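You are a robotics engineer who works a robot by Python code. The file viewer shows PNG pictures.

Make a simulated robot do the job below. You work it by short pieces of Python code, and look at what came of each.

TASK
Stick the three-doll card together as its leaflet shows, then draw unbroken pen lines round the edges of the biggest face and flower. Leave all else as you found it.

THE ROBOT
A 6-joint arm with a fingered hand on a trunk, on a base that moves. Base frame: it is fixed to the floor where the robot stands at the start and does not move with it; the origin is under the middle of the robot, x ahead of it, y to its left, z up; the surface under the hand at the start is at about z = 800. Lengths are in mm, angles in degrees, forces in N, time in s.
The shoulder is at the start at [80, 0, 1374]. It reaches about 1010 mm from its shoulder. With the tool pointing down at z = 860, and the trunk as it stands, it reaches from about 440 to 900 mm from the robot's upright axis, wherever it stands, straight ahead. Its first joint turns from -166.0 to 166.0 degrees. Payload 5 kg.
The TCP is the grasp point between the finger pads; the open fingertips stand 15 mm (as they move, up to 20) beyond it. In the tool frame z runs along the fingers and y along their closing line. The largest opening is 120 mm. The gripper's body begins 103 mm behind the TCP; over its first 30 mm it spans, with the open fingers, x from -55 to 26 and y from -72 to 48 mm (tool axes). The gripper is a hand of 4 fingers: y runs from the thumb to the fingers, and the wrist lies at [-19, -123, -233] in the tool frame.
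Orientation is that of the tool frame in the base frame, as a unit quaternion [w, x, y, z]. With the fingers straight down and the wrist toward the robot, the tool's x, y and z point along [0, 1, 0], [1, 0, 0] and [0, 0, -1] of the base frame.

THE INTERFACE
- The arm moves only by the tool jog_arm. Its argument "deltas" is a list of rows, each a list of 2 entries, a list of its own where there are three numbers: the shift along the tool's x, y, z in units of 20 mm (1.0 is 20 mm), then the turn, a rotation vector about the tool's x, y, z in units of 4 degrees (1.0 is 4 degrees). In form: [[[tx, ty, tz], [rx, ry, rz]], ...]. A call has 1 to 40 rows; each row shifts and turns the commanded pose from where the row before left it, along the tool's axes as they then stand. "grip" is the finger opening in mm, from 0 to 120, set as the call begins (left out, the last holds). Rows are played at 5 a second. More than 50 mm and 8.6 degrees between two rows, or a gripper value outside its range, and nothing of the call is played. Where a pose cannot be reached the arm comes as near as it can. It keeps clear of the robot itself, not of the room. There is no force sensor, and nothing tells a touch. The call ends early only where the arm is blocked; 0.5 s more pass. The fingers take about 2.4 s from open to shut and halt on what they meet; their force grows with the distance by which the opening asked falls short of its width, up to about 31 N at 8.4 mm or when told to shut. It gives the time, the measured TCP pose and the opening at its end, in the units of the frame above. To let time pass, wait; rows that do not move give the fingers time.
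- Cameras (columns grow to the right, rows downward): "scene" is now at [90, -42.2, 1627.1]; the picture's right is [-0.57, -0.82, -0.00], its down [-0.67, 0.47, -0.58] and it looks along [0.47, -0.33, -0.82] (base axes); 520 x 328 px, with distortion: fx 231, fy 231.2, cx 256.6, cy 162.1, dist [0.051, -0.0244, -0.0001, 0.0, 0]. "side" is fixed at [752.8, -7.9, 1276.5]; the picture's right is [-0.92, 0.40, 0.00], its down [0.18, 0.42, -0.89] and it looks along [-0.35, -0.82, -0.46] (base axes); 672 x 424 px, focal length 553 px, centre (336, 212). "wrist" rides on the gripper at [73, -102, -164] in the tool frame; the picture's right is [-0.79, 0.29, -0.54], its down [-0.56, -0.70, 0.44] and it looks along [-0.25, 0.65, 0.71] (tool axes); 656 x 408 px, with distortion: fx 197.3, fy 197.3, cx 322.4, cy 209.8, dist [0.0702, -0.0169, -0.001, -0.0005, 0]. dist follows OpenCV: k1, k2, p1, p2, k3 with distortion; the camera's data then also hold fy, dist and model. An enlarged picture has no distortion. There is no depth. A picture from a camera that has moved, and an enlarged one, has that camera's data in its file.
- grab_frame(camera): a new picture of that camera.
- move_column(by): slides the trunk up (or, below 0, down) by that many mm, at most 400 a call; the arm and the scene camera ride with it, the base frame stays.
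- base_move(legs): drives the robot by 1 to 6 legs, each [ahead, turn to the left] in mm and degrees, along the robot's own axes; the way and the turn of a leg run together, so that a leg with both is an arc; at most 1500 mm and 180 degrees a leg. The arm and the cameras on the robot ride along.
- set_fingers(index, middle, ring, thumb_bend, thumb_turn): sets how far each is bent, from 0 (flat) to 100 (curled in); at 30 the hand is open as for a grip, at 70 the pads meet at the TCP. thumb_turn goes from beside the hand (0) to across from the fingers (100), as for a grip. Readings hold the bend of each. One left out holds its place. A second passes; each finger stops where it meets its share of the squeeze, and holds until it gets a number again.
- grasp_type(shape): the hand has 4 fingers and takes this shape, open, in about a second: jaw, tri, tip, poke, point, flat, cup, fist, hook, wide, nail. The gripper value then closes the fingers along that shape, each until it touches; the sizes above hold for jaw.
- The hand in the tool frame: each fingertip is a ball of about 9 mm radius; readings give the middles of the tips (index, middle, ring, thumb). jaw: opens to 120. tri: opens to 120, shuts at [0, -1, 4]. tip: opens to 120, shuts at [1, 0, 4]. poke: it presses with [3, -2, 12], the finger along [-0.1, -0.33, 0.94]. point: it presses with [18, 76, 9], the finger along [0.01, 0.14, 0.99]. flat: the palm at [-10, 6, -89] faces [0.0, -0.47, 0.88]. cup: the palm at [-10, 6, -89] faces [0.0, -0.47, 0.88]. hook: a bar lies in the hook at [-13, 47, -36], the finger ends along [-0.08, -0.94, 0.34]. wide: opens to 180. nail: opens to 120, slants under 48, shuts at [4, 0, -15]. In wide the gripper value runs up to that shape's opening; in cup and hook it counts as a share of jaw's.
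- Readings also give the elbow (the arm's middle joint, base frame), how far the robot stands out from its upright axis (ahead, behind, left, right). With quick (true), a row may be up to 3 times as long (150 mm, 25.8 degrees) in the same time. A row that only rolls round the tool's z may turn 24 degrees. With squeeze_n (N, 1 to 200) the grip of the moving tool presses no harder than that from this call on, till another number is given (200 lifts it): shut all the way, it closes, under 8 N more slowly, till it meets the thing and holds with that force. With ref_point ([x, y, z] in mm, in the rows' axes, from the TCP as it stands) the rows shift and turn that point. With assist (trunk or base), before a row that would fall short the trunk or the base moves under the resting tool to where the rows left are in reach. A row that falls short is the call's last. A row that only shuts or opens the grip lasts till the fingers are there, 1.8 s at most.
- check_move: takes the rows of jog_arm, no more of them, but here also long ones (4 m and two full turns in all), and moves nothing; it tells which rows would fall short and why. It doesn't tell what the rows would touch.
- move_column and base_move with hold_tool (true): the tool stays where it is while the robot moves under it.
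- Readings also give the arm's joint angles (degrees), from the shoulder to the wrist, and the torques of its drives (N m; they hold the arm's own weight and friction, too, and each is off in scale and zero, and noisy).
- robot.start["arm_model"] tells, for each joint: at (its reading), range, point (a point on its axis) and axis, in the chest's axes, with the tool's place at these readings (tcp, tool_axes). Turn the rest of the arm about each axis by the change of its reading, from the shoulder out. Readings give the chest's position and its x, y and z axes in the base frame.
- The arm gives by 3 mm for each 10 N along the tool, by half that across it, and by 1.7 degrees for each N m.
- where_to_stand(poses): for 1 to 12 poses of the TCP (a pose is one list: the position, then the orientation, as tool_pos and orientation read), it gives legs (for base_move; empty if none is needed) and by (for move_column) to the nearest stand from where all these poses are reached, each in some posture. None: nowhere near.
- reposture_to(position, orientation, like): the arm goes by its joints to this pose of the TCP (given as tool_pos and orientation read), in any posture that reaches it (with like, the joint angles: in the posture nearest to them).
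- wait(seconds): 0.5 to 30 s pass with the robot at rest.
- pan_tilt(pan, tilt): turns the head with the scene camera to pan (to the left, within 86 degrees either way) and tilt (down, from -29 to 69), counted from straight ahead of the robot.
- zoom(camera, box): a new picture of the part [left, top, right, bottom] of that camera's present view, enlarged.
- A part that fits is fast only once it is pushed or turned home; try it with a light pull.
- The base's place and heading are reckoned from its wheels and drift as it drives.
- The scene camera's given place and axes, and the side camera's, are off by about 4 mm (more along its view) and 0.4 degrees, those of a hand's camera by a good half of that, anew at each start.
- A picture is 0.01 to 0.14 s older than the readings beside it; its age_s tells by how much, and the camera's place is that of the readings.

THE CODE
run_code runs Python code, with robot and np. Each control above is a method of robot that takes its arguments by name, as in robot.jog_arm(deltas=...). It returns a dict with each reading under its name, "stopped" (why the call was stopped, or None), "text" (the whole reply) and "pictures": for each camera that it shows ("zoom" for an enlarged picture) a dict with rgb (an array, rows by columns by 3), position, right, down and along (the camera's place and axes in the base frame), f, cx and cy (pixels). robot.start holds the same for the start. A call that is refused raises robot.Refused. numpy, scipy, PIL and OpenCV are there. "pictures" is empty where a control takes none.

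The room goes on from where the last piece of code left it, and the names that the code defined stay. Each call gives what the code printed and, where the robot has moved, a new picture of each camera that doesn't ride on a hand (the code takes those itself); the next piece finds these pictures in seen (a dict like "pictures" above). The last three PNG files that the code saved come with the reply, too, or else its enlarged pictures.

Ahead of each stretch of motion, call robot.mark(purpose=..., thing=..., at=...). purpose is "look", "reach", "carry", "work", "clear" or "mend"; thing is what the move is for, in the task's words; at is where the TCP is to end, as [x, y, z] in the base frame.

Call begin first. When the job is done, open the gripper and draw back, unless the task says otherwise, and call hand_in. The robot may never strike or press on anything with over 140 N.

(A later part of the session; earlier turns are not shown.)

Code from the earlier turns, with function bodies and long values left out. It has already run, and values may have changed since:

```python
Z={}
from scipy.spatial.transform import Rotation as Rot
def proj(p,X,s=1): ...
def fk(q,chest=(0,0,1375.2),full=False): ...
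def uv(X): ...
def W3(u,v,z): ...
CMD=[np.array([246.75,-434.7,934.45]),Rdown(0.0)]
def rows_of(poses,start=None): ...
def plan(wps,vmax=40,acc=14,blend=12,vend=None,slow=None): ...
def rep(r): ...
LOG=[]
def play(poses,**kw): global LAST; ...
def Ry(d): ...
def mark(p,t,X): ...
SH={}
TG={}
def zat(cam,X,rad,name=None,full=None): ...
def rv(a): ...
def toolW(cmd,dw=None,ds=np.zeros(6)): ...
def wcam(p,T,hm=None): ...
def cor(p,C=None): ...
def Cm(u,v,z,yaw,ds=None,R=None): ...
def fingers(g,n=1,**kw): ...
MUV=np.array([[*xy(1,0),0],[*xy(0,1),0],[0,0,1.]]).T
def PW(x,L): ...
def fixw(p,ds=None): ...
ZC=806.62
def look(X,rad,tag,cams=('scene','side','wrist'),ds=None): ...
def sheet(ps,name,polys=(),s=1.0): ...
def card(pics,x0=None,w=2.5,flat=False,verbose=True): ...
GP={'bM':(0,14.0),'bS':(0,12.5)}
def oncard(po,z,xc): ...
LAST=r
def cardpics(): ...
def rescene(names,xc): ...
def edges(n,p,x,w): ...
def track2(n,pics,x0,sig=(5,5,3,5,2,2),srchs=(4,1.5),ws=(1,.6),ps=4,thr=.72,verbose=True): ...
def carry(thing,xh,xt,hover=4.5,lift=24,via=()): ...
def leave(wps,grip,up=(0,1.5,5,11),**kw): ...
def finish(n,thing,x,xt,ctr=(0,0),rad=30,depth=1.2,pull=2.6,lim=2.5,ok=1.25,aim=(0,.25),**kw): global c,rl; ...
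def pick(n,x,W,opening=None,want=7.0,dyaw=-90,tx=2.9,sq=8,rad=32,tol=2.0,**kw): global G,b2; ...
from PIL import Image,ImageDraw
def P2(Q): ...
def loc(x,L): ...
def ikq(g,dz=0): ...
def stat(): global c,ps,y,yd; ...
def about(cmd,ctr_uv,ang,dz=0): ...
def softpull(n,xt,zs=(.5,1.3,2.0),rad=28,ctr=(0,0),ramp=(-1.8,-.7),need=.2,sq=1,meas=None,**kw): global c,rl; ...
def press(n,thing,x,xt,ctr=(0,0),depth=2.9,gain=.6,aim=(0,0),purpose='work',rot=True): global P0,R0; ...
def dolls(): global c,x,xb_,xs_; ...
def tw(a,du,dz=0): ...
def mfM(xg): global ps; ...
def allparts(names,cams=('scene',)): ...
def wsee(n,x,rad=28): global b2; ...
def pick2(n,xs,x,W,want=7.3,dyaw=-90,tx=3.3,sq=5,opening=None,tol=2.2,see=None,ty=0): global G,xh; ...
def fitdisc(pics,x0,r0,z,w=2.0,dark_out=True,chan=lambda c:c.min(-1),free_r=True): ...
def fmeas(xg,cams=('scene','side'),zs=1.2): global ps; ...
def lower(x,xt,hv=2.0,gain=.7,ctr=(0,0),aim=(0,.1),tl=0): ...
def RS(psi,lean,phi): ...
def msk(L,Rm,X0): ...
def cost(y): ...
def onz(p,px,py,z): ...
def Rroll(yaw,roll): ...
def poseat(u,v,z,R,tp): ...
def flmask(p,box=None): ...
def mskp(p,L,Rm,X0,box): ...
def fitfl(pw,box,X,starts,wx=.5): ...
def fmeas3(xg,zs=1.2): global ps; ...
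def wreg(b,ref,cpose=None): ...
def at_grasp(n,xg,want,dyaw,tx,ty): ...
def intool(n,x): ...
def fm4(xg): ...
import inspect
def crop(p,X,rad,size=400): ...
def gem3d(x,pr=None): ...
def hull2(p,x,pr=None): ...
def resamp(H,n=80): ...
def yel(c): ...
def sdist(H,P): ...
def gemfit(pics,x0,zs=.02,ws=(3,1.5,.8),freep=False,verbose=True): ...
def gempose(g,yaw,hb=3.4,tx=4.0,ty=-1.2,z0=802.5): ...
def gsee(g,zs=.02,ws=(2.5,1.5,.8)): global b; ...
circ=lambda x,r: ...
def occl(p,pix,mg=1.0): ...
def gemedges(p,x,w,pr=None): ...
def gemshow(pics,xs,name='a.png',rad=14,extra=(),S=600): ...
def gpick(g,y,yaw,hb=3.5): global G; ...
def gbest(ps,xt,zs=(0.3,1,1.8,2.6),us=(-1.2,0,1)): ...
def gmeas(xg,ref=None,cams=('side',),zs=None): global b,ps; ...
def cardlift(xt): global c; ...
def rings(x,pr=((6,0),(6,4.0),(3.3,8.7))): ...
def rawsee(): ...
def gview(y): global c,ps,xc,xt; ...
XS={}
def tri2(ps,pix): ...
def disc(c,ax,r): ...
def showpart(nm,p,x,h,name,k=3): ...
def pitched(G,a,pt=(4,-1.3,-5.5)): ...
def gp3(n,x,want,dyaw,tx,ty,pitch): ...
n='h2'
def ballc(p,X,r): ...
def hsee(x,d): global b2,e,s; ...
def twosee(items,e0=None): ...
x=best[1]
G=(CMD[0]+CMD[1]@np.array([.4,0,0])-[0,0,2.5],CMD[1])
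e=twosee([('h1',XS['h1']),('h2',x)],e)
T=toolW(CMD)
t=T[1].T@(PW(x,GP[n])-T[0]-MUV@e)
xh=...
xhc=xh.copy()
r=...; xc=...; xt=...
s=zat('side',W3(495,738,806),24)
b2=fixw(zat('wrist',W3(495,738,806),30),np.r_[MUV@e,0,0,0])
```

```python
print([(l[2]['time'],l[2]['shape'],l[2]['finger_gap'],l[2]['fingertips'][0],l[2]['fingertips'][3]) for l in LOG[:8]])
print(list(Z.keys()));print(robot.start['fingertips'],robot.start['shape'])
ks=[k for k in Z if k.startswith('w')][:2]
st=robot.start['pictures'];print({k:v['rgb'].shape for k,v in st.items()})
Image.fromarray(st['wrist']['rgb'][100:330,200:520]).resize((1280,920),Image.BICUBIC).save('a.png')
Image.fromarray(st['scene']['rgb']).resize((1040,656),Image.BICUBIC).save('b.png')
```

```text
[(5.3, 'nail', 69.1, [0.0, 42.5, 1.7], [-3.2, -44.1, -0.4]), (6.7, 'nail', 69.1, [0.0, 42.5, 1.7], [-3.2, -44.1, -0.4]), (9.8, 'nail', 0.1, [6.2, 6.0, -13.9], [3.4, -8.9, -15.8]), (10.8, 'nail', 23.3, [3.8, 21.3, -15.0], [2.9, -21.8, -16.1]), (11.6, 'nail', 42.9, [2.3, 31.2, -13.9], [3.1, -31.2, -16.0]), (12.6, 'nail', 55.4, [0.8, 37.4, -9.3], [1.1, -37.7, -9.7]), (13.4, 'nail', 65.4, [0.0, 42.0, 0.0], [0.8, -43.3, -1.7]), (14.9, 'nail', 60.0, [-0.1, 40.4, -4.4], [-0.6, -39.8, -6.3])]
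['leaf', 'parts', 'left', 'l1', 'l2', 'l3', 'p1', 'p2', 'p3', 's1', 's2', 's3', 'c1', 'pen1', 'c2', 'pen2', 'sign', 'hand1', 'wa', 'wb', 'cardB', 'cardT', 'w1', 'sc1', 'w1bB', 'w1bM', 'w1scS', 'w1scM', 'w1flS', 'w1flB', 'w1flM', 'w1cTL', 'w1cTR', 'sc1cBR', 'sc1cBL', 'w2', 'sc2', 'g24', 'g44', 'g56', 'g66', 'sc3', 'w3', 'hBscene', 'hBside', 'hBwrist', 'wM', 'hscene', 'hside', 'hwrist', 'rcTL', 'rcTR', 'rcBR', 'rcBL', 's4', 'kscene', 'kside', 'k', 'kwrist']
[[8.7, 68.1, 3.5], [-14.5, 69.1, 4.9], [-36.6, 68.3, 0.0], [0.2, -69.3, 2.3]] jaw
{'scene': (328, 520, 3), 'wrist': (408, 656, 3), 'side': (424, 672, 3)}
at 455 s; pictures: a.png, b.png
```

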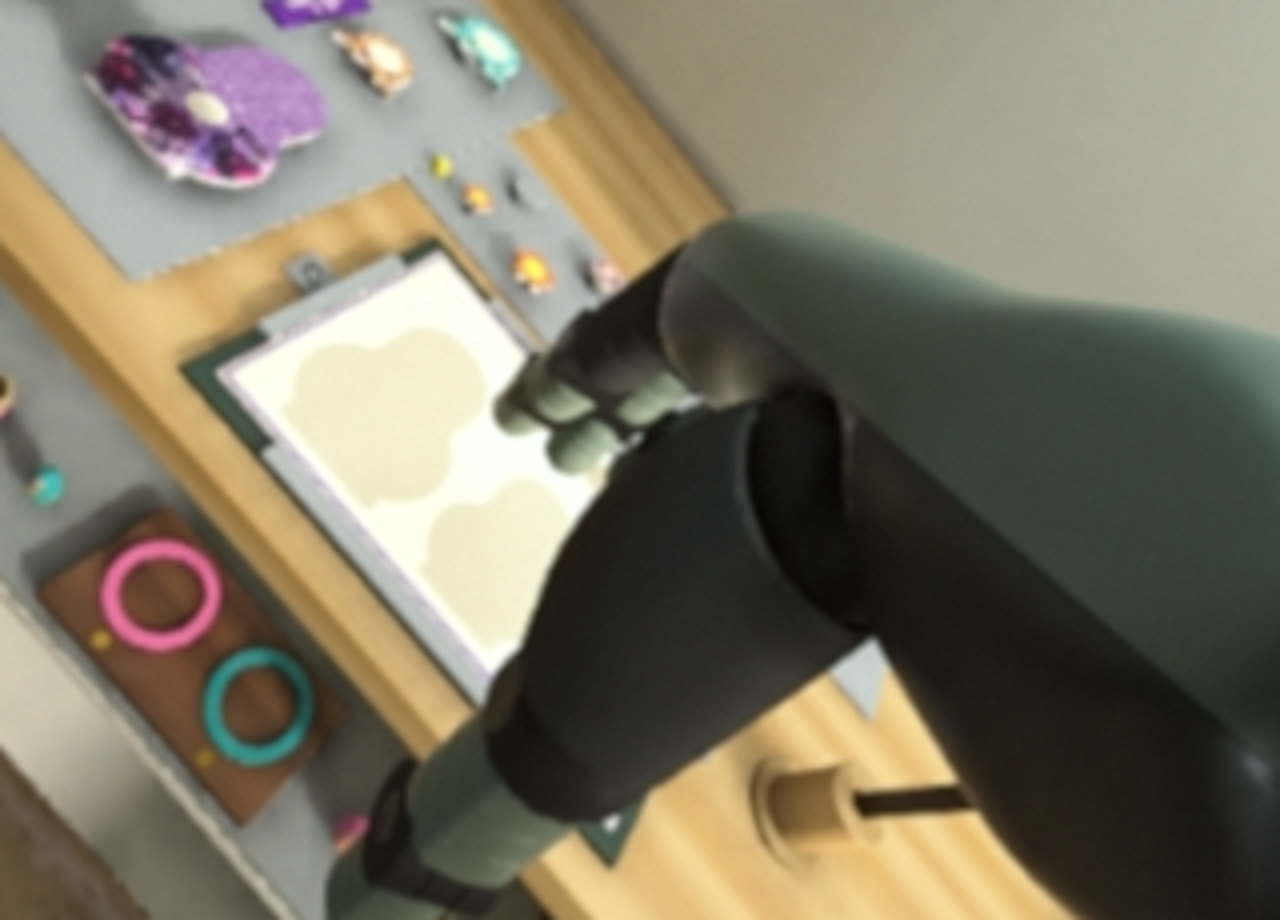

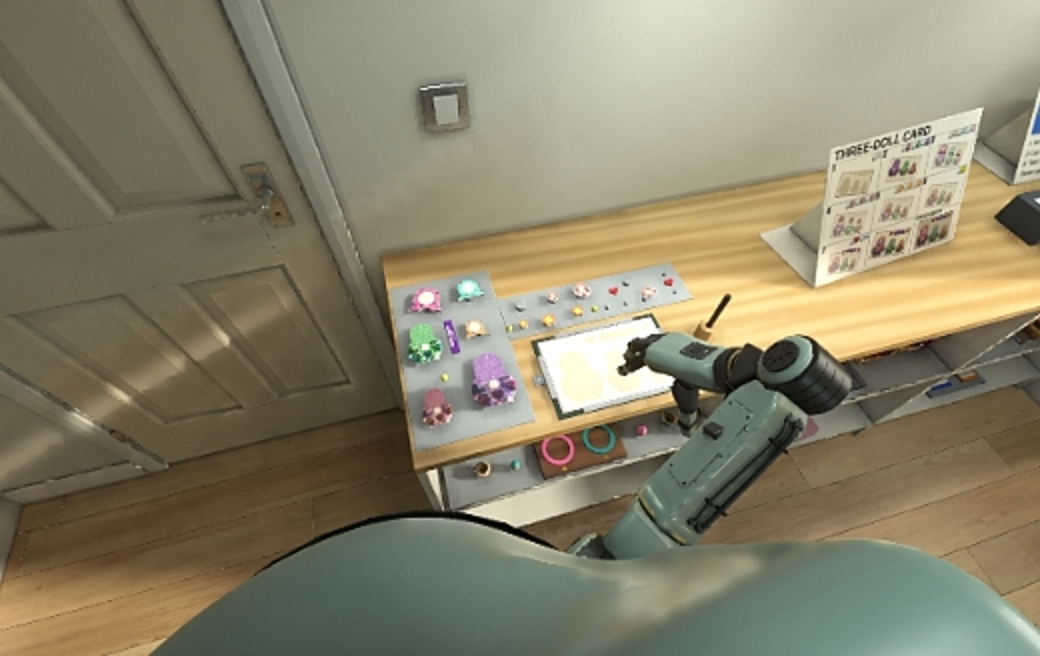

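```python
ims=[np.array(Image.fromarray(np.clip(255*(Z[k]['rgb']/230)**.7,0,255).astype(np.uint8)).resize((840,530),Image.LANCZOS)) for k in('g24','g44','g56','g66')]
Image.fromarray(np.vstack([np.hstack(ims[:2]),np.hstack(ims[2:])])).save('a.png');print([Z[k]['cam'] for k in('g24','g66','w2','sc2','hand1')])
sheet([Z['w2'],Z['sc2']],'b.png',[],1.3)
```

```text
['wrist', 'wrist', 'wrist', 'scene', 'side']
at 455 s; pictures: a.png, b.png
```

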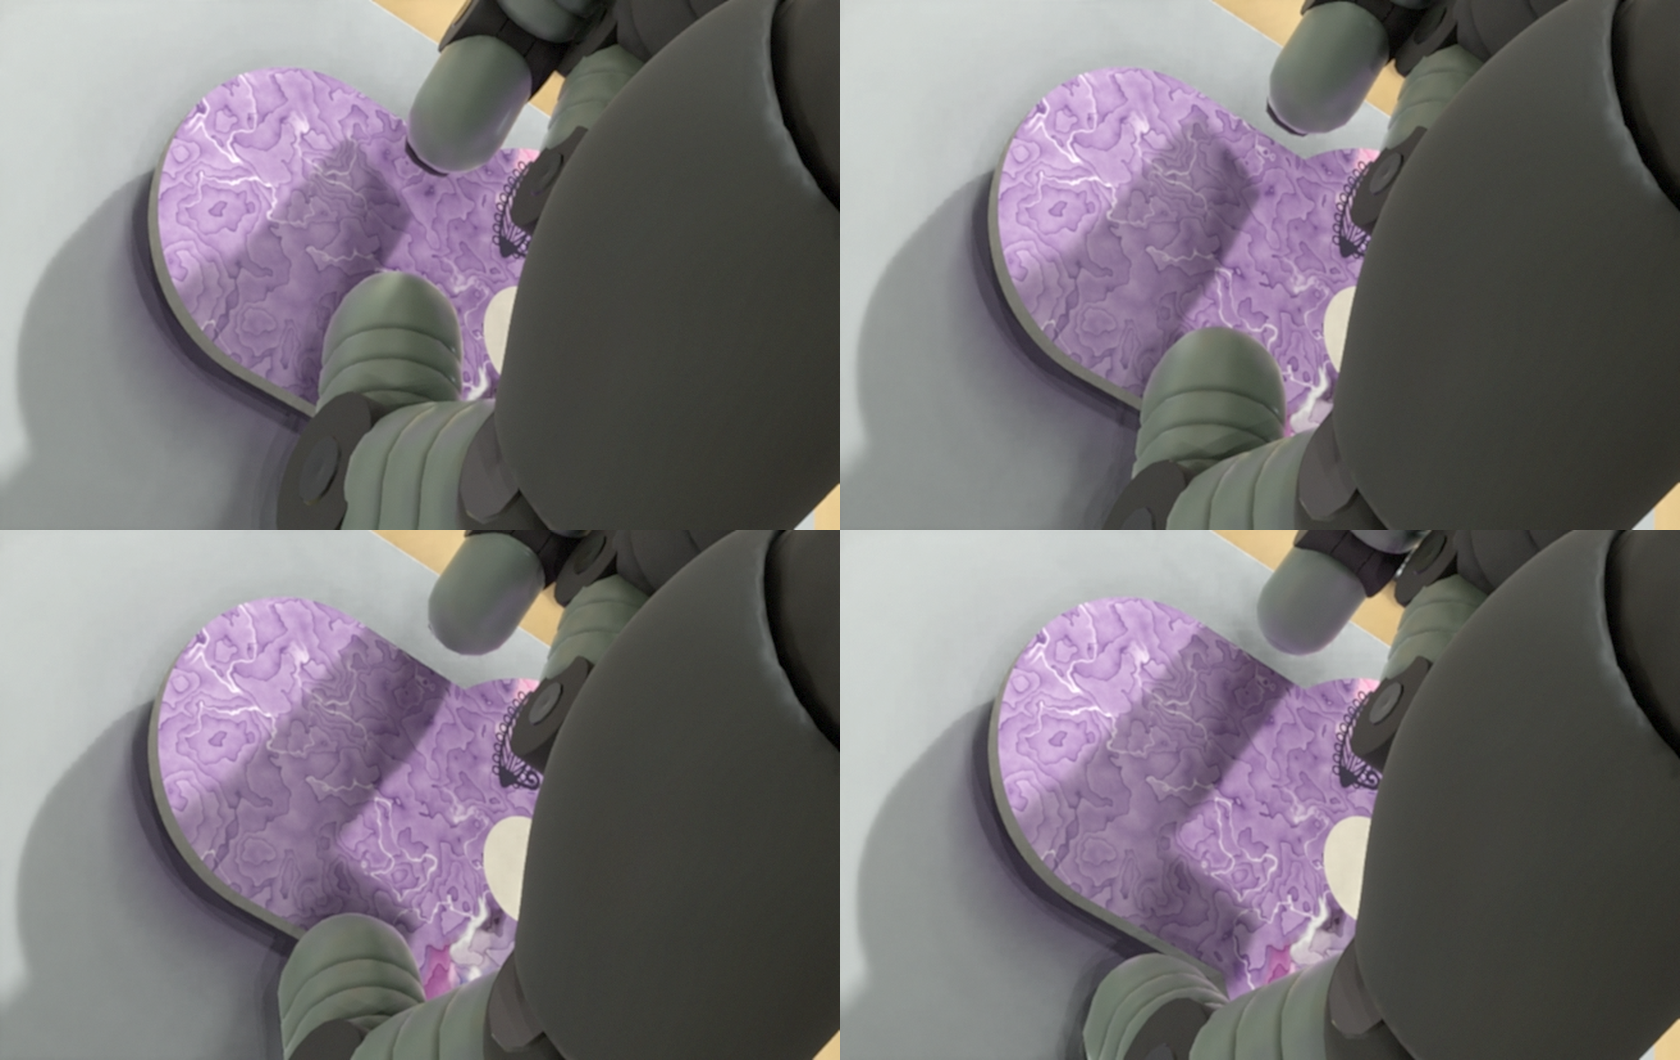

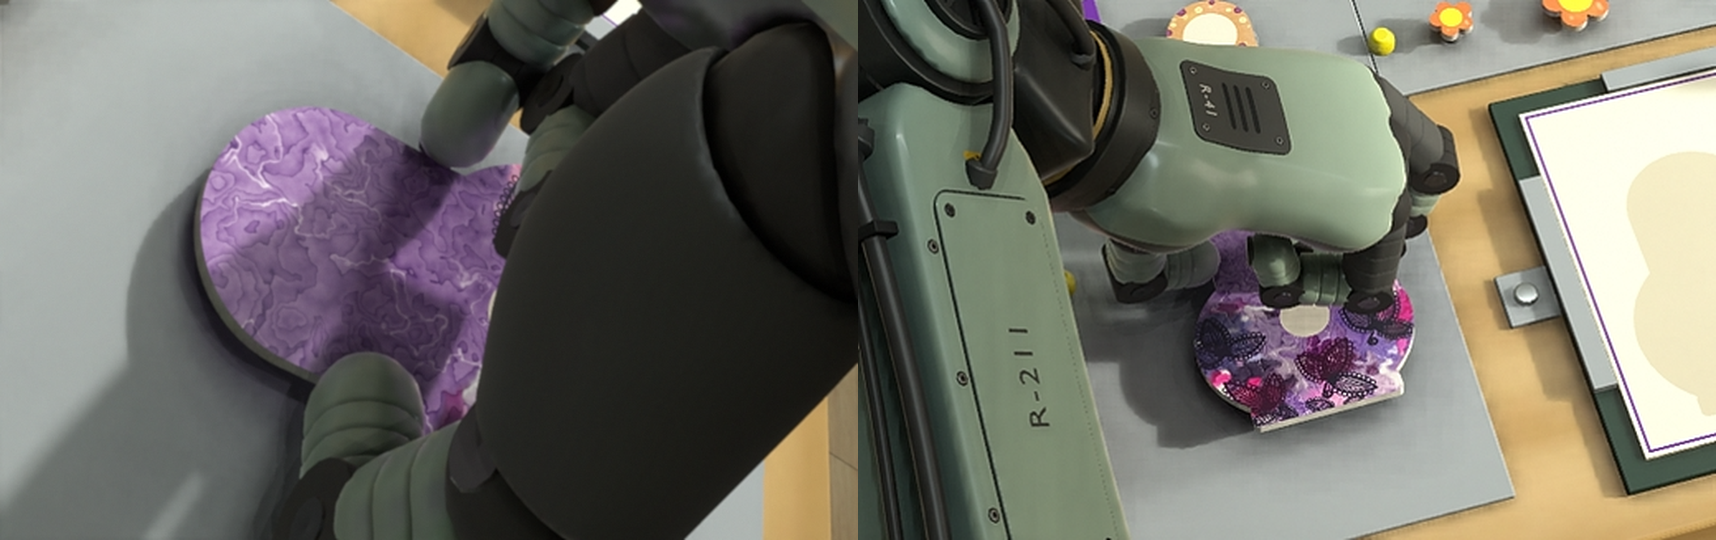

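```python
def hfind(nm,c0,yaws,span=3,cam='side',p=None):
    p=p or zat(cam,W3(*c0,806),20);best=None
    for du in(-span,0,span):
      for dv in(-span,0,span):
        for yw in yaws:
            y=track2(nm,[p],np.array([c0[0]+du,c0[1]+dv,806.75,yw,0,0]),sig=(8,8,.005,20,.001,.001),srchs=(),ws=(2.5,1.5,.8,.5),verbose=False);m=len(edges(nm,p,y,.35)[0])
            if best is None or m>best[0]:best=(m,y)
    print(best);return best[1],p
c0=onz(s,422/858*672,247/540*424,806.75);print(c0)
x,s=hfind('h2',c0,(75,85,95),2);XS['h2']=x
e=twosee([('h1',XS['h1']),('h2',x)]);b2=fixw(zat('wrist',PW(x,(0,0)),24),np.r_[MUV@e,0,0,0]);sheet([s,b2],'a.png',[(PW(x,SH[n]),'yellow')],1.3)
def tippose(x,gp,dyaw,pitch,pt=(0.5,0,8.9)):
    R=Ry(x[3]+dyaw)@rv([pitch,0,0]);X=PW([x[0],x[1],x[2],x[3],0,0],gp)-R@np.array(pt);return Cm(*uv(X),X[2],0,R=R)
for dy,pt in((-137,0),(-137,-2),(-137,-3),(-130,-2),(-158,-3)):
    G=tippose(x,(-2.6,1.25),dy,pt);print(dy,pt,round(x[3]+dy),ikq((G[0]-MUV@np.array([-.8,1.3,2.3]),G[1])))
print('tray edge',onz(s,*proj(cor(s),W3(500,750,802.4)),802.4))
```

```text
[502.68 739.45]
(106, array([504.27, 738.68, 806.75,  77.17,   0.  ,   0.  ]))
h1 apparent [ 0.18 -0.58 -0.   -0.09] 75 ray [ 0.14 -0.14 -1.  ]
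h2 apparent [-0.31 -1.57 -0.   -0.06] 98 ray [ 0.66  0.1  -1.  ]
hand is off by [-0.53  1.1   1.49] res [-0.15  0.32  0.15 -0.32]
-137 0 -60 (array([ 56.,  65.,   0.,  23., -17., -54.,  29.]), np.float64(0.0))
-137 -2 -60 (array([ 56.,  61.,   0.,  30., -18., -56.,  29.]), np.float64(0.0))
-137 -3 -60 (array([ 56.,  59.,   0.,  33., -18., -56.,  29.]), np.float64(0.0))
-130 -2 -53 (array([ 57.,  60.,   0.,  33., -12., -55.,  18.]), np.float64(0.0))
-158 -3 -81 (array([ 52.,  69.,   0.,  12., -35., -56.,  61.]), np.float64(7.9))
tray edge [500. 750.]
at 455 s; pictures: a.png
```

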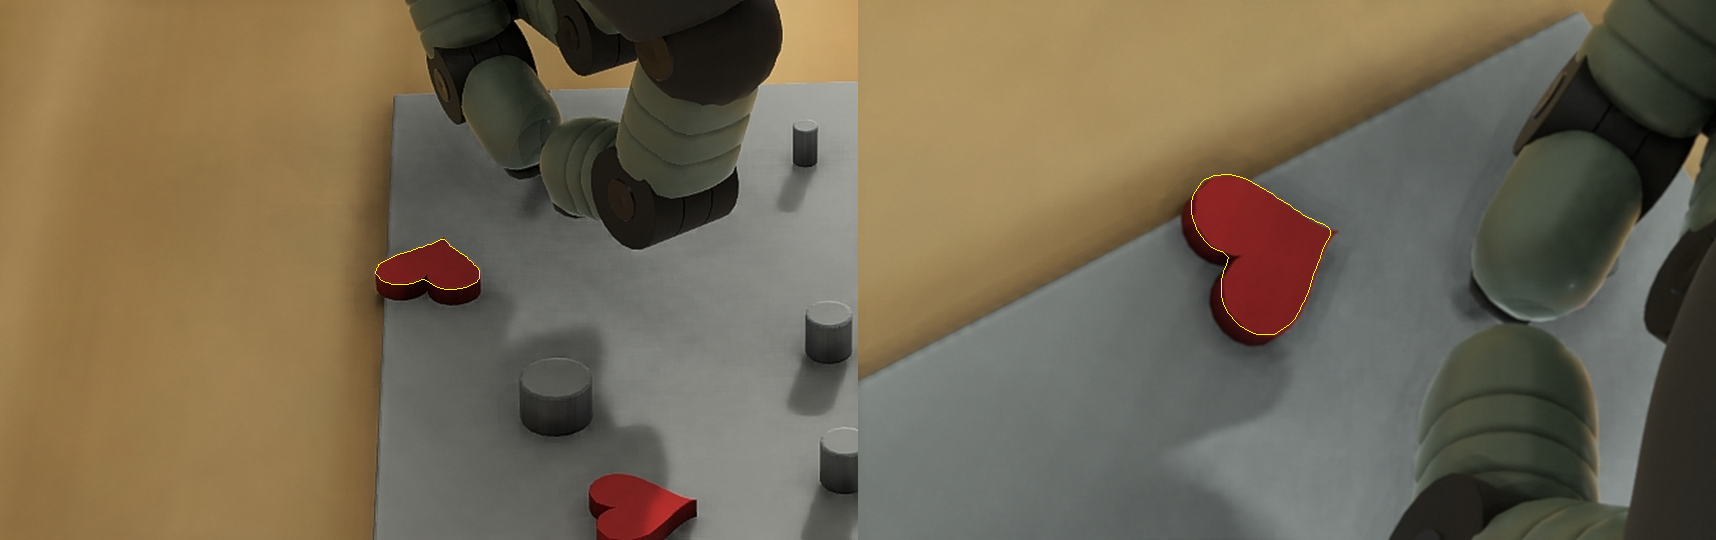

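```python
GP['h2']=(-2.6,1.25)
G0=tippose(x,GP[n],-137.5,-1.5);ec=np.array([-.6,1.1,1.8]);G=(G0[0]-MUV@ec,G0[1])
Gt=tippose(oncard(TG[n],ZC+4,xc),GP[n],-137.5,-1.5);print(ikq(Gt),ikq(Gt,25))
mark('reach','heart',G[0]);H=(G[0]+[0,0,19],G[1])
r=play(plan([(CMD[0]+[0,0,10],CMD[1]),H],vmax=18,acc=8,blend=5))
r=robot.grasp_type(shape='tip');rep(r)
r=play([(G[0]+[0,0,z],G[1]) for z in(19,18,16.5,15,13.5,12,11,10,10)],grip=24,squeeze_n=8);print(r['fingertips'],r['bend'])
def tipsee(x,e0=None,oth='h1'):
    global e,s,b2,T
    e=twosee([(oth,XS[oth]),(n,x)],e0);T=toolW(CMD);t=T[1].T@(PW(x,GP[n])-T[0]-MUV@e);print('heart in tool',t)
    s=zat('side',PW(x,(0,0))+[0,0,5],20);b2=fixw(zat('wrist',PW(x,(0,0))+[0,0,3],26),np.r_[MUV@e,0,0,0]);tp=np.array(LAST['fingertips'])
    sheet([s,b2],'a.png',[(ballc(s,T[0]+MUV@e+T[1]@tp[i],9),'cyan') for i in(0,3)]+[(PW(x,SH[n]),'yellow')],1.3);return t
t=tipsee(x)
```

```text
(array([  51.,   54.,    0.,   46.,  -39., -107.,   96.]), np.float64(0.0)) (array([  51.,   54.,    0.,   49.,  -40., -110.,   94.]), np.float64(0.0))
t 456.1 stop None uvz [503.53 736.62] 833.8 yaw -60.26 err uvz [-0.33  2.43] -1.17 rot [ 0.21  0.15 -0.06] gap 0.0 tips [6.2, 5.0, -15.8] [2.6, -8.5, -16.7] chest 1239.6 j6 -58.0
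t 457.0 stop None uvz [503.66 736.88] 833.5 yaw -60.26 err uvz [-0.21  2.68] -1.47 rot [ 0.21  0.15 -0.06] gap 108.5 tips [0.2, 63.8, 4.2] [0.0, -65.0, 3.2] chest 1239.6 j6 -57.8
t 460.6 stop None uvz [503.13 738.07] 825.3 yaw -60.14 err uvz [-0.73  3.88] -0.67 rot [0.21 0.15 0.06] gap 22.1 tips [2.3, 20.1, 5.2] [0.6, -21.9, 4.0] chest 1239.6 j6 -55.5
[[2.3, 20.1, 5.2], [-11.8, -4.5, -56.6], [-33.0, -7.8, -66.1], [0.6, -21.9, 4.0]] [61.0, 93.0, 95.0, 63.0, 100.0]
h1 apparent [ 0.5  -1.63 -0.   -0.03] 79 ray [ 0.25 -0.26 -1.  ]
h2 apparent [-0.38 -2.13 -0.   -0.02] 75 ray [ 0.74 -0.03 -1.  ]
hand is off by [-0.97  2.15  1.85] res [-0.02  0.04  0.02 -0.04]
heart in tool [-0.59 -0.49 18.94]
at 461 s; pictures: scene, side, a.png
```

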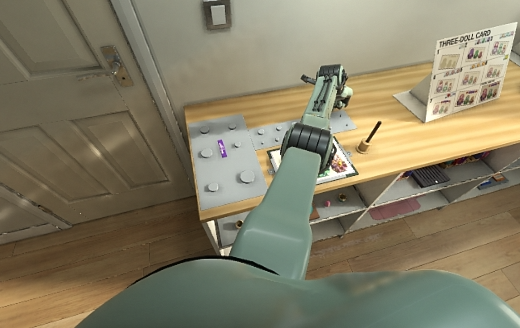

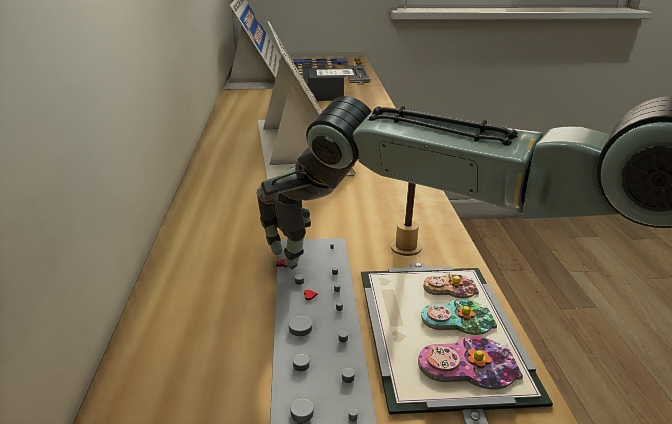

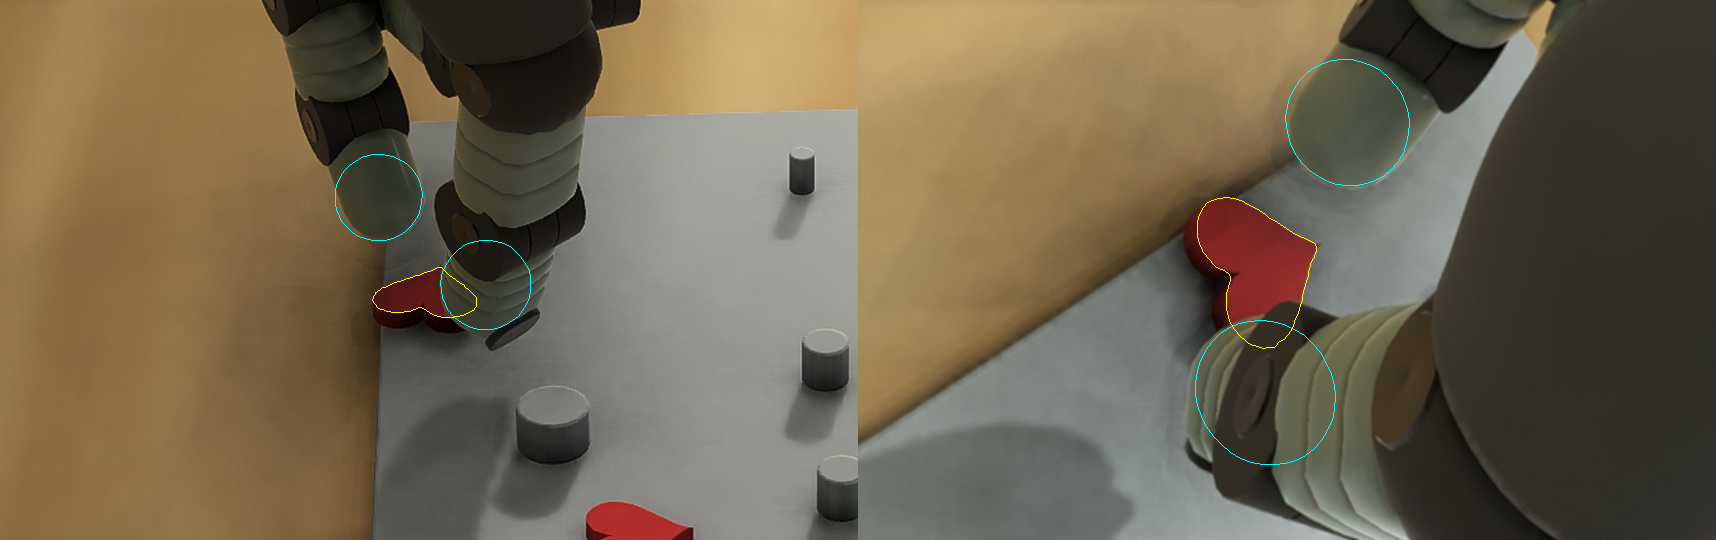

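```python
d=T[1]@(t-np.array([.9,-.9,10.6]));G=(CMD[0]+d,CMD[1])
r=play(plan([(G[0]+[0,0,4],G[1]),G],vmax=4,acc=2.5,blend=2)+[G]);print(r['joint torques'])
t=tipsee(x,e)
```

```text
t 462.1 stop None uvz [505.4  736.75] 819.3 yaw -60.15 err uvz [0.25 3.53] 1.66 rot [0.34 0.05 0.06] gap 25.8 tips [2.3, 20.1, 5.2] [0.3, -22.8, 2.2] chest 1239.6 j6 -53.8
[0.72, 40.2, -1.29, 9.21, -0.68, 0.71, 0.13]
h1 apparent [-0.15 -0.59 -0.   -0.02] 58 ray [ 0.25 -0.26 -1.  ]
h2 apparent [-2.03 -1.59 -0.   -0.  ] 68 ray [ 0.77 -0.03 -1.  ]
hand is off by [-0.81  1.64  3.73] res [-0.03  0.06  0.03 -0.06]
heart in tool [ 1.42 -0.8  12.48]
at 462 s; pictures: scene, side, a.png
```

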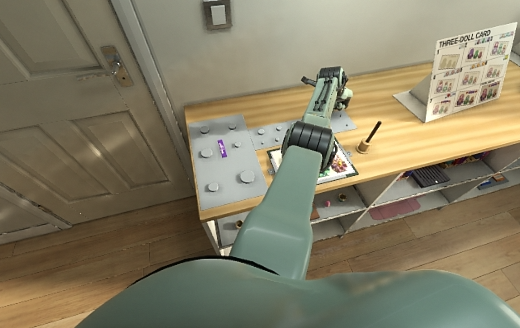

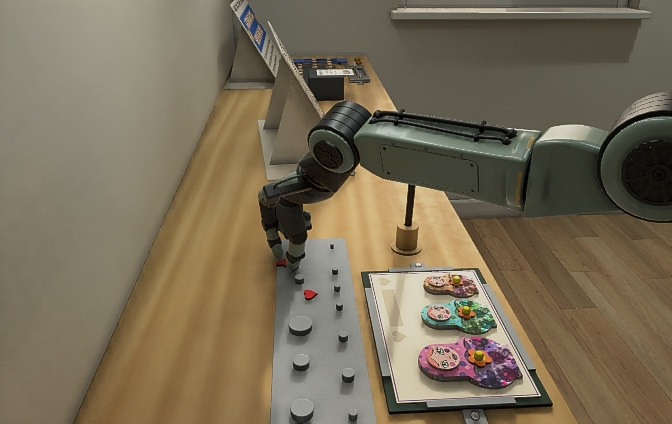

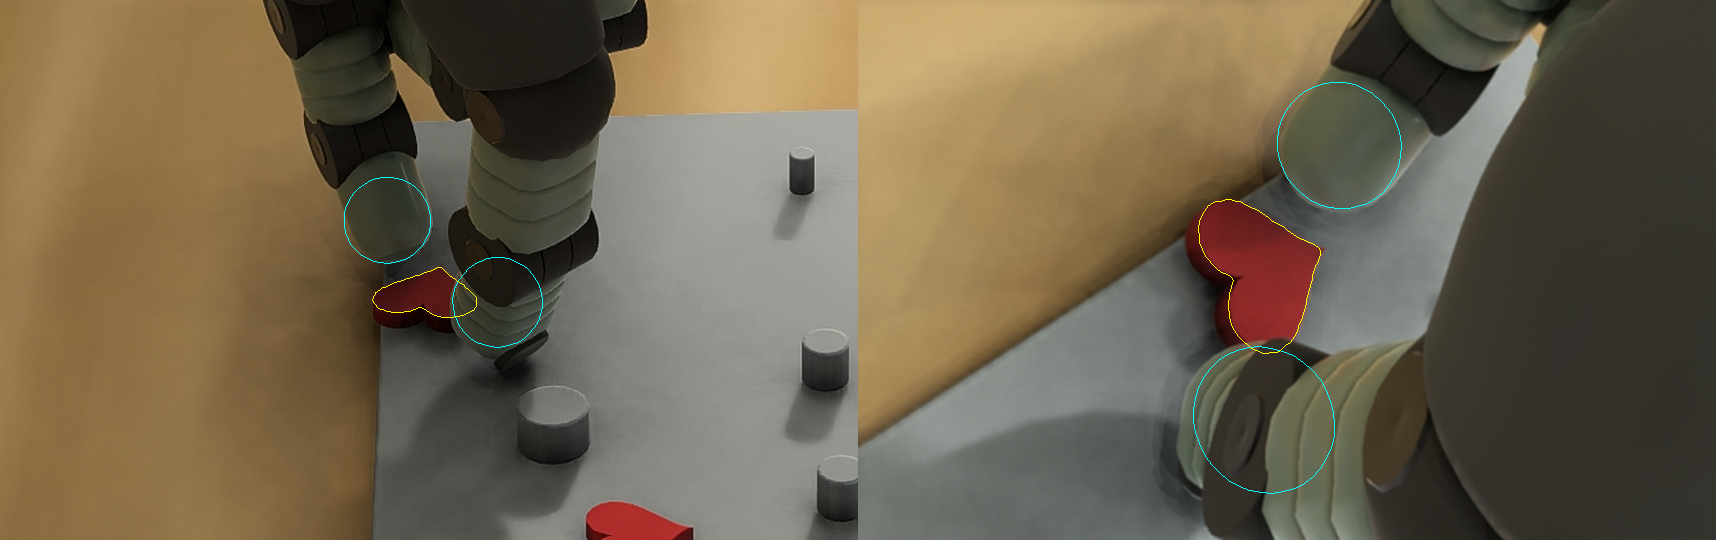

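```python
GP['h2']=(0,4.0)
def nailpose(x,gp,dyaw,pitch,pt):return tippose(x,gp,dyaw,pitch,pt)
for pt in(-4.5,-5,-6):
    G0=nailpose(x,GP[n],-92,pt,(2.8,-1.2,-9.4));print(pt,ikq((G0[0]-MUV@np.array([-.6,1.3,2.6]),G0[1])))
G0=nailpose(x,GP[n],-92,-5,(2.8,-1.2,-9.4));G=(G0[0]-MUV@np.array([-.6,1.3,2.6]),G0[1])
print(robot.check_move(deltas=rows_of(plan([(CMD[0]+[0,0,12],CMD[1]),(G[0]+[0,0,35],G[1]),G])))['text'])
```

```text
-4.5 (array([ 64.,  68.,   0.,  12.,  27., -44., -43.]), np.float64(11.1))
-5 (array([ 64.,  67.,   0.,  12.,  28., -44., -44.]), np.float64(10.2))
-6 (array([ 64.,  67.,   0.,  12.,  29., -43., -45.]), np.float64(8.3))
would fall short: row 8, 9 (row 8: the arm is stretched; short by 5.0 mm and 3.0 degrees; the last pose is in reach with the trunk moved by -100.0 mm; with assist the robot looks for a place from which the rows are in reach)
fingertips at the last pose, as now bent (base frame): [[552.0, -731.0, 793.0], [519.0, -726.0, 852.0], [504.0, -741.0, 861.0], [514.0, -708.0, 791.0]]
at 462 s; pictures: scene, side
```

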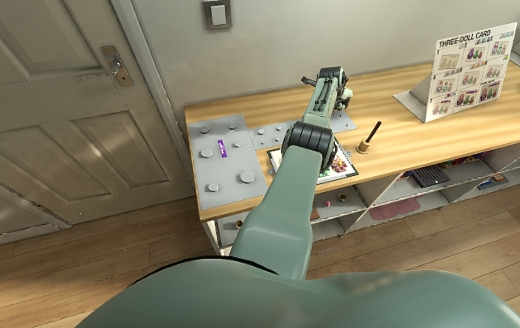

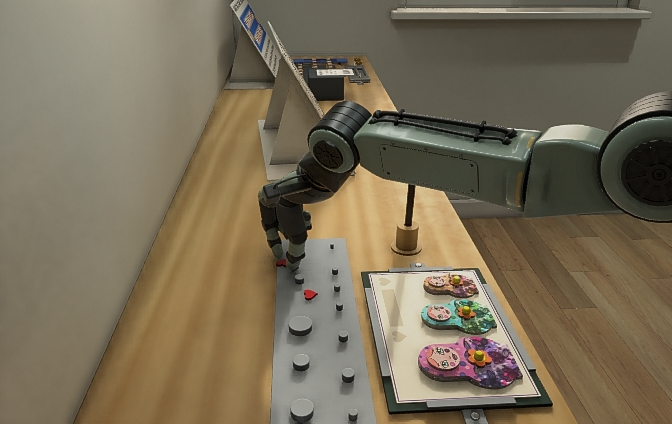

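```python
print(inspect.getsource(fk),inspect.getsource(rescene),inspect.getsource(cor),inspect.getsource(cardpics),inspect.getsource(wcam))
AM=robot.start['arm_model']
def jpts(q,chest):
    Tm=np.eye(4);out=[]
    for i in range(7):
        p_=np.array(AM['point'][i]);out.append((Tm[:3,:3]@p_+Tm[:3,3])+chest)
        ax=np.array(AM['axis'][i])
        if np.linalg.norm(ax)>.5:
            R_=rv(ax*(q[i]-AM['at'][i]));M=np.eye(4);M[:3,:3]=R_;M[:3,3]=p_-R_@p_;Tm=Tm@M
    return np.array(out)
print(jpts(LAST['joint angles'],np.array(LAST['chest position']))[3],LAST['elbow'])
for dz in(0,60,80,100):
    for nm,g in(('pick',G),('place',nailpose(oncard(TG['h2'],ZC+4,xc),GP[n],-92,-5,(2.8,-1.2,-9.4)))):
        q,er=ikq(g,dz);J=jpts(q,np.array(LAST['chest position'])-[0,0,dz]);print(dz,nm,q,er,'elbow',(MUV.T@J[3]).round(0),'wrist',(MUV.T@J[5]).round(0))
```

```text
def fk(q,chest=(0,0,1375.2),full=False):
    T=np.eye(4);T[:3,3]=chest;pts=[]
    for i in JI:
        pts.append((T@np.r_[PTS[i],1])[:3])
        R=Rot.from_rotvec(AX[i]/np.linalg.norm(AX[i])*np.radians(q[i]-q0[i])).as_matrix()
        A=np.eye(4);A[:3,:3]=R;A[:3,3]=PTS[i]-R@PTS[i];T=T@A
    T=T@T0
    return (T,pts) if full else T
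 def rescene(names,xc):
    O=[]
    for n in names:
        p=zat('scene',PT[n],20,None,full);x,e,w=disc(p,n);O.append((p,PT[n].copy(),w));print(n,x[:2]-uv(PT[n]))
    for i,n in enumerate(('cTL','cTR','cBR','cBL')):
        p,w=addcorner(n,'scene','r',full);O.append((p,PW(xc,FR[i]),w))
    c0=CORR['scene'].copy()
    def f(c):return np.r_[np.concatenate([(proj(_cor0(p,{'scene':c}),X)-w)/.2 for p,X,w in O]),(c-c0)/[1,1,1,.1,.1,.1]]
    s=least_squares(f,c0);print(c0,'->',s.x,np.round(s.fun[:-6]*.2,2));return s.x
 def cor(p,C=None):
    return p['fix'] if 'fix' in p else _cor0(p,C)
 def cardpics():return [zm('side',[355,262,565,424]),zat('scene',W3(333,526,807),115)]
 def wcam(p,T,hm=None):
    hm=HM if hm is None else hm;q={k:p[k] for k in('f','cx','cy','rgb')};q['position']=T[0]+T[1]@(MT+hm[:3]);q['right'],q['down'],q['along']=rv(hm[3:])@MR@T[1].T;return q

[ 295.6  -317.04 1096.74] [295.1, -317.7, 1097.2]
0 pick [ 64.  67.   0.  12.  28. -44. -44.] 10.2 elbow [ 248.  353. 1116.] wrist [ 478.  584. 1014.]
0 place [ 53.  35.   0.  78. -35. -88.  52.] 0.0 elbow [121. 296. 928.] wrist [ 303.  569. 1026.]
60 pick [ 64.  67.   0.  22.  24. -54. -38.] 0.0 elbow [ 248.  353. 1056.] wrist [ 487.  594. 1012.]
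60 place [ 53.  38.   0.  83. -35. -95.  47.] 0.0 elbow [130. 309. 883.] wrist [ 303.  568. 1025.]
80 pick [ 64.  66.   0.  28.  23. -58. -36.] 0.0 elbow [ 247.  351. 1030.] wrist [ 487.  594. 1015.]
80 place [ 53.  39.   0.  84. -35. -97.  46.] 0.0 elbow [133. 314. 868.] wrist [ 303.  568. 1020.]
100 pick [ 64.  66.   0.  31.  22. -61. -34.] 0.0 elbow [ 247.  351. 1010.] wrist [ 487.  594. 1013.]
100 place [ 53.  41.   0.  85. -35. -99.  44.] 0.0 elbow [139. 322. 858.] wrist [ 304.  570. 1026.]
at 462 s; pictures: none, as the robot has not moved
```

```python
mark('reach','heart',G[0])
H=(G[0]+[0,0,42],Ry(-32)@rv([-5,0,0]));print(ikq(H))
r=play(plan([(CMD[0]+[0,0,12],CMD[1]),H],vmax=20,acc=8,blend=5))
r=robot.grasp_type(shape='nail');rep(r)
before=np.array(r['tool_pos']);ch0=np.array(r['chest position'])
r=robot.move_column(by=-80,hold_tool=True);rep(r);LAST=r;print(r['text'][:600]);print(np.array(r['tool_pos'])-before,np.array(r['chest position'])-ch0)
```

```text
(array([ 61.,  59.,   0.,  37.,   8., -55., -12.]), np.float64(0.0))
t 464.1 stop None uvz [505.14 741.42] 837.5 yaw -31.65 err uvz [0.14 2.47] -1.53 rot [0.1  0.11 0.34] gap 23.0 tips [2.3, 20.1, 5.2] [0.1, -22.2, 3.9] chest 1239.6 j6 -53.6
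t 465.0 stop None uvz [503.1 742.4] 838.6 yaw -31.65 err uvz [-1.9   3.45] -0.43 rot [0.1  0.11 0.34] gap 111.4 tips [0.3, 64.0, 4.9] [0.7, -67.9, 2.8] chest 1239.6 j6 -53.7
t 466.9 stop None uvz [503.48 742.54] 838.5 yaw -31.65 err uvz [-1.52  3.58] -0.53 rot [0.1  0.11 0.34] gap 111.8 tips [0.5, 67.4, 4.1] [-0.1, -68.9, 2.0] chest 1159.8 j6 -65.1
time: 466.9
tool_pos: [534.4, -720.6, 838.5]
orientation: [0.04, 0.942, 0.334, 0.014]
finger_gap: 111.8
shape: nail
bend: [31.0, 93.0, 95.0, 34.0, 97.0]
fingertips: [[0.5, 67.4, 4.1], [-11.8, -4.5, -56.6], [-33.0, -7.8, -66.1], [-0.1, -68.9, 2.0]]
joint angles: [60.7, 61.9, 0.0, 44.5, 7.0, -65.1, -10.4]
joint torques: [0.38, 42.61, -0.51, 11.09, 0.65, 1.03, -0.07]
elbow: [266.6, -327.8, 1001.5]
trunk travel left (down, up): [-439.0, 401.0]
robot x, y, heading: [3.8, 2.3, 0.2]
stands out: [590.0, 296.0, 338.0, 789.0]
chest position: [-0.5, -0.2, 1159.8]
chest axes: [[1.0, 0.0, 0.0], [0.0, 1.0, 
[ 0.  -0.4 -0.1] [ -0.5   1.  -79.8]
at 467 s; pictures: scene, side
```

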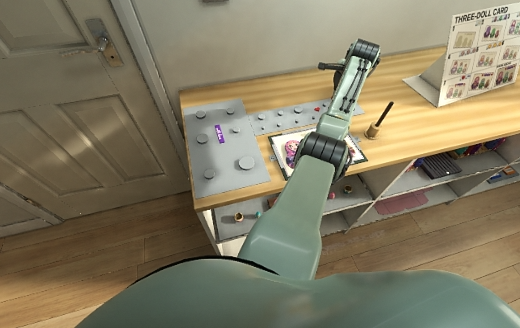

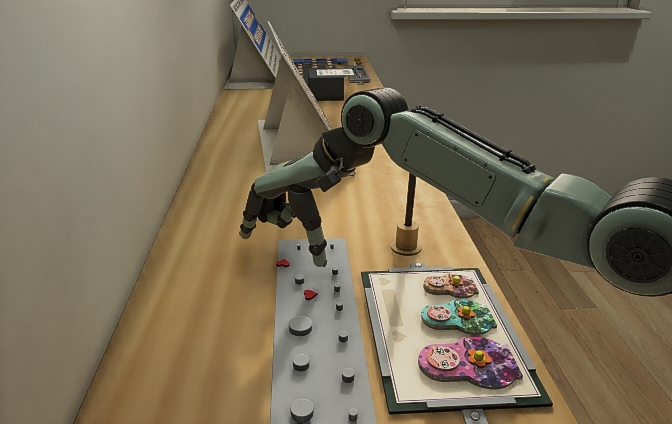

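```python
pl=[];R_a=CMD[1];P_a=CMD[0].copy();rvv=Rot.from_matrix(G[1]@R_a.T).as_rotvec()
for k in np.linspace(0,1,8)[1:]:
    kk=k*k*(3-2*k);pl.append((P_a+(G[0]+[0,0,37]-P_a)*kk,Rot.from_rotvec(rvv*kk).as_matrix()@R_a))
pl+=[(G[0]+[0,0,z],G[1]) for z in(34,28,21,15,11,9,9)]
r=play(pl,grip=25,squeeze_n=8)
def nsee(x,e0=None,oth='h1'):
    global e,s,b2,T
    e=twosee([(oth,XS[oth]),(n,x)],e0);T=toolW(CMD);t=T[1].T@(PW(x,GP[n])-T[0]-MUV@e);print('heart in tool',t)
    s=zat('side',PW(x,(0,0))+[0,0,3],20);b2=fixw(zat('wrist',PW(x,(0,0))+[0,0,3],26),np.r_[MUV@e,0,0,0]);tp=np.array(LAST['fingertips'])
    sheet([s,b2],'a.png',[(ballc(s,T[0]+MUV@e+T[1]@tp[i],9),'cyan') for i in(0,3)]+[(PW(x,SH[n]),'yellow')],1.3);return t
x,_=hfind('h2',x[:2],(x[3],),0.5);XS['h2']=x
t=nsee(x)
```

```text
t 472.1 stop None uvz [503.59 743.11] 804.2 yaw -14.43 err uvz [-1.4   4.16] -1.83 rot [0.03 0.24 0.25] gap 24.8 tips [4.1, 21.8, -14.2] [3.2, -21.0, -16.5] chest 1159.8 j6 -58.3
(107, array([504.28, 738.68, 806.75,  77.04,   0.  ,   0.  ]))
h1 apparent [ 1.1  -2.55 -0.    0.01] 86 ray [ 0.08  0.36 -1.  ]
h2 apparent [ 0.03 -3.43 -0.   -0.1 ] 57 ray [ 0.67  0.63 -1.  ]
hand is off by [-1.35  1.96  2.09] res [-0.07  0.16  0.07 -0.16]
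heart in tool [ 1.91 -2.38 -0.98]
at 472 s; pictures: scene, side, a.png
```

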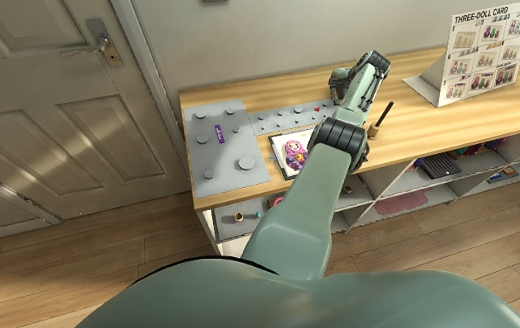

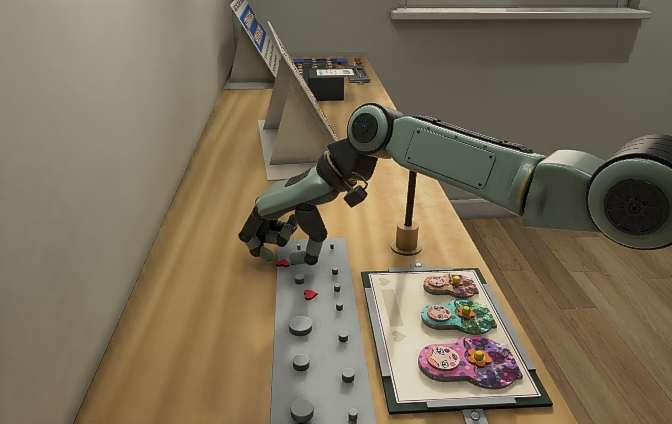

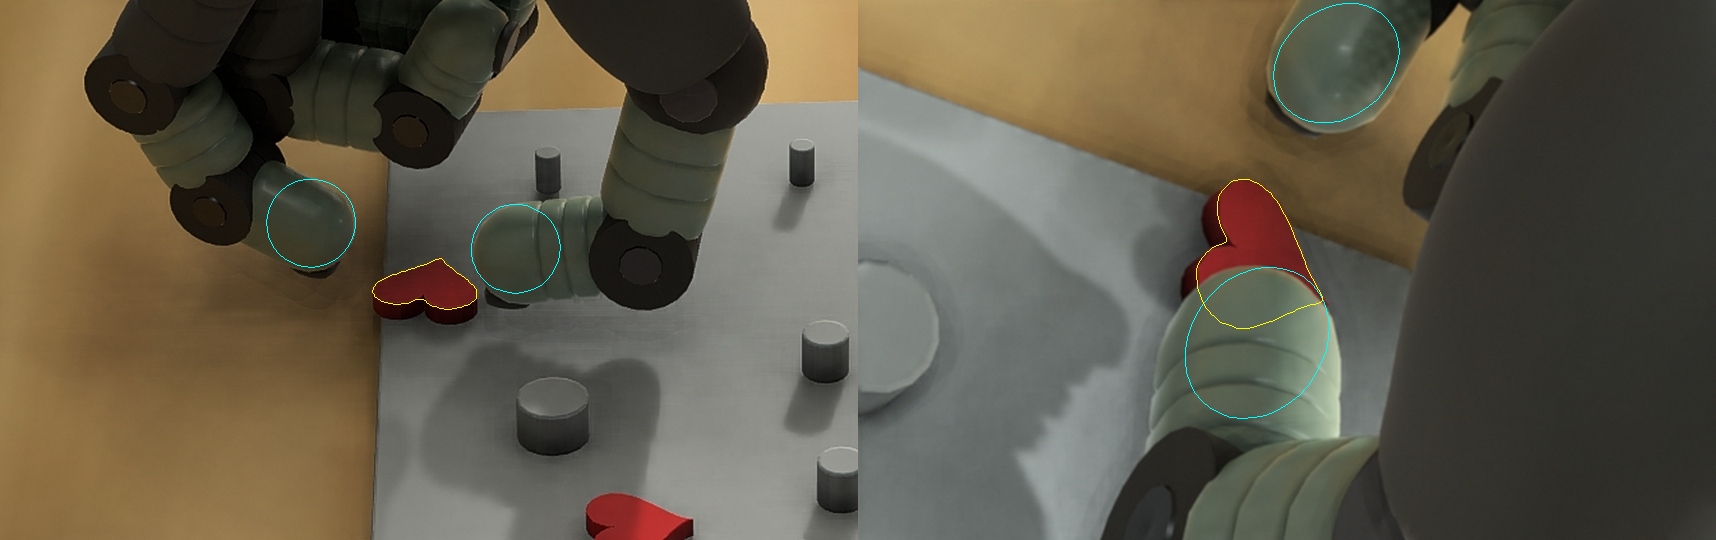

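```python
d=T[1]@(t-np.array([2.8,-1.2,-9.0]));G=(CMD[0]+d,CMD[1])
r=play(plan([(G[0]+[0,0,3.5],G[1]),G],vmax=3.5,acc=2.5,blend=2)+[G]);print(r['joint torques'])
t=nsee(x,e)
def prof(X,rad=20,name='b.png'):
    p=zat('side',X,rad);Image.fromarray(np.clip(255*(crop(p,X,rad,1100)[0][200:900]/170)**.6,0,255).astype(np.uint8)).save(name)
prof(PW(x,GP[n])+[0,0,2],28)
```

```text
t 473.2 stop None uvz [505.19 741.87] 797.7 yaw -14.43 err uvz [-0.54  3.6 ] -0.23 rot [0.03 0.24 0.25] gap 24.8 tips [4.1, 21.8, -14.2] [3.2, -21.0, -16.5] chest 1159.9 j6 -57.0
[0.29, 41.6, -0.77, 10.88, 0.95, 0.58, 0.03]
h1 apparent [ 0.56 -2.57 -0.    0.02] 69 ray [ 0.08  0.39 -1.  ]
h2 apparent [-1.15 -3.91 -0.   -0.12] 51 ray [ 0.7   0.67 -1.  ]
hand is off by [-0.93  1.59  3.12] res [-0.1   0.23  0.1  -0.23]
heart in tool [ 3.28 -1.03 -7.95]
at 473 s; pictures: scene, side, a.png, b.png
```

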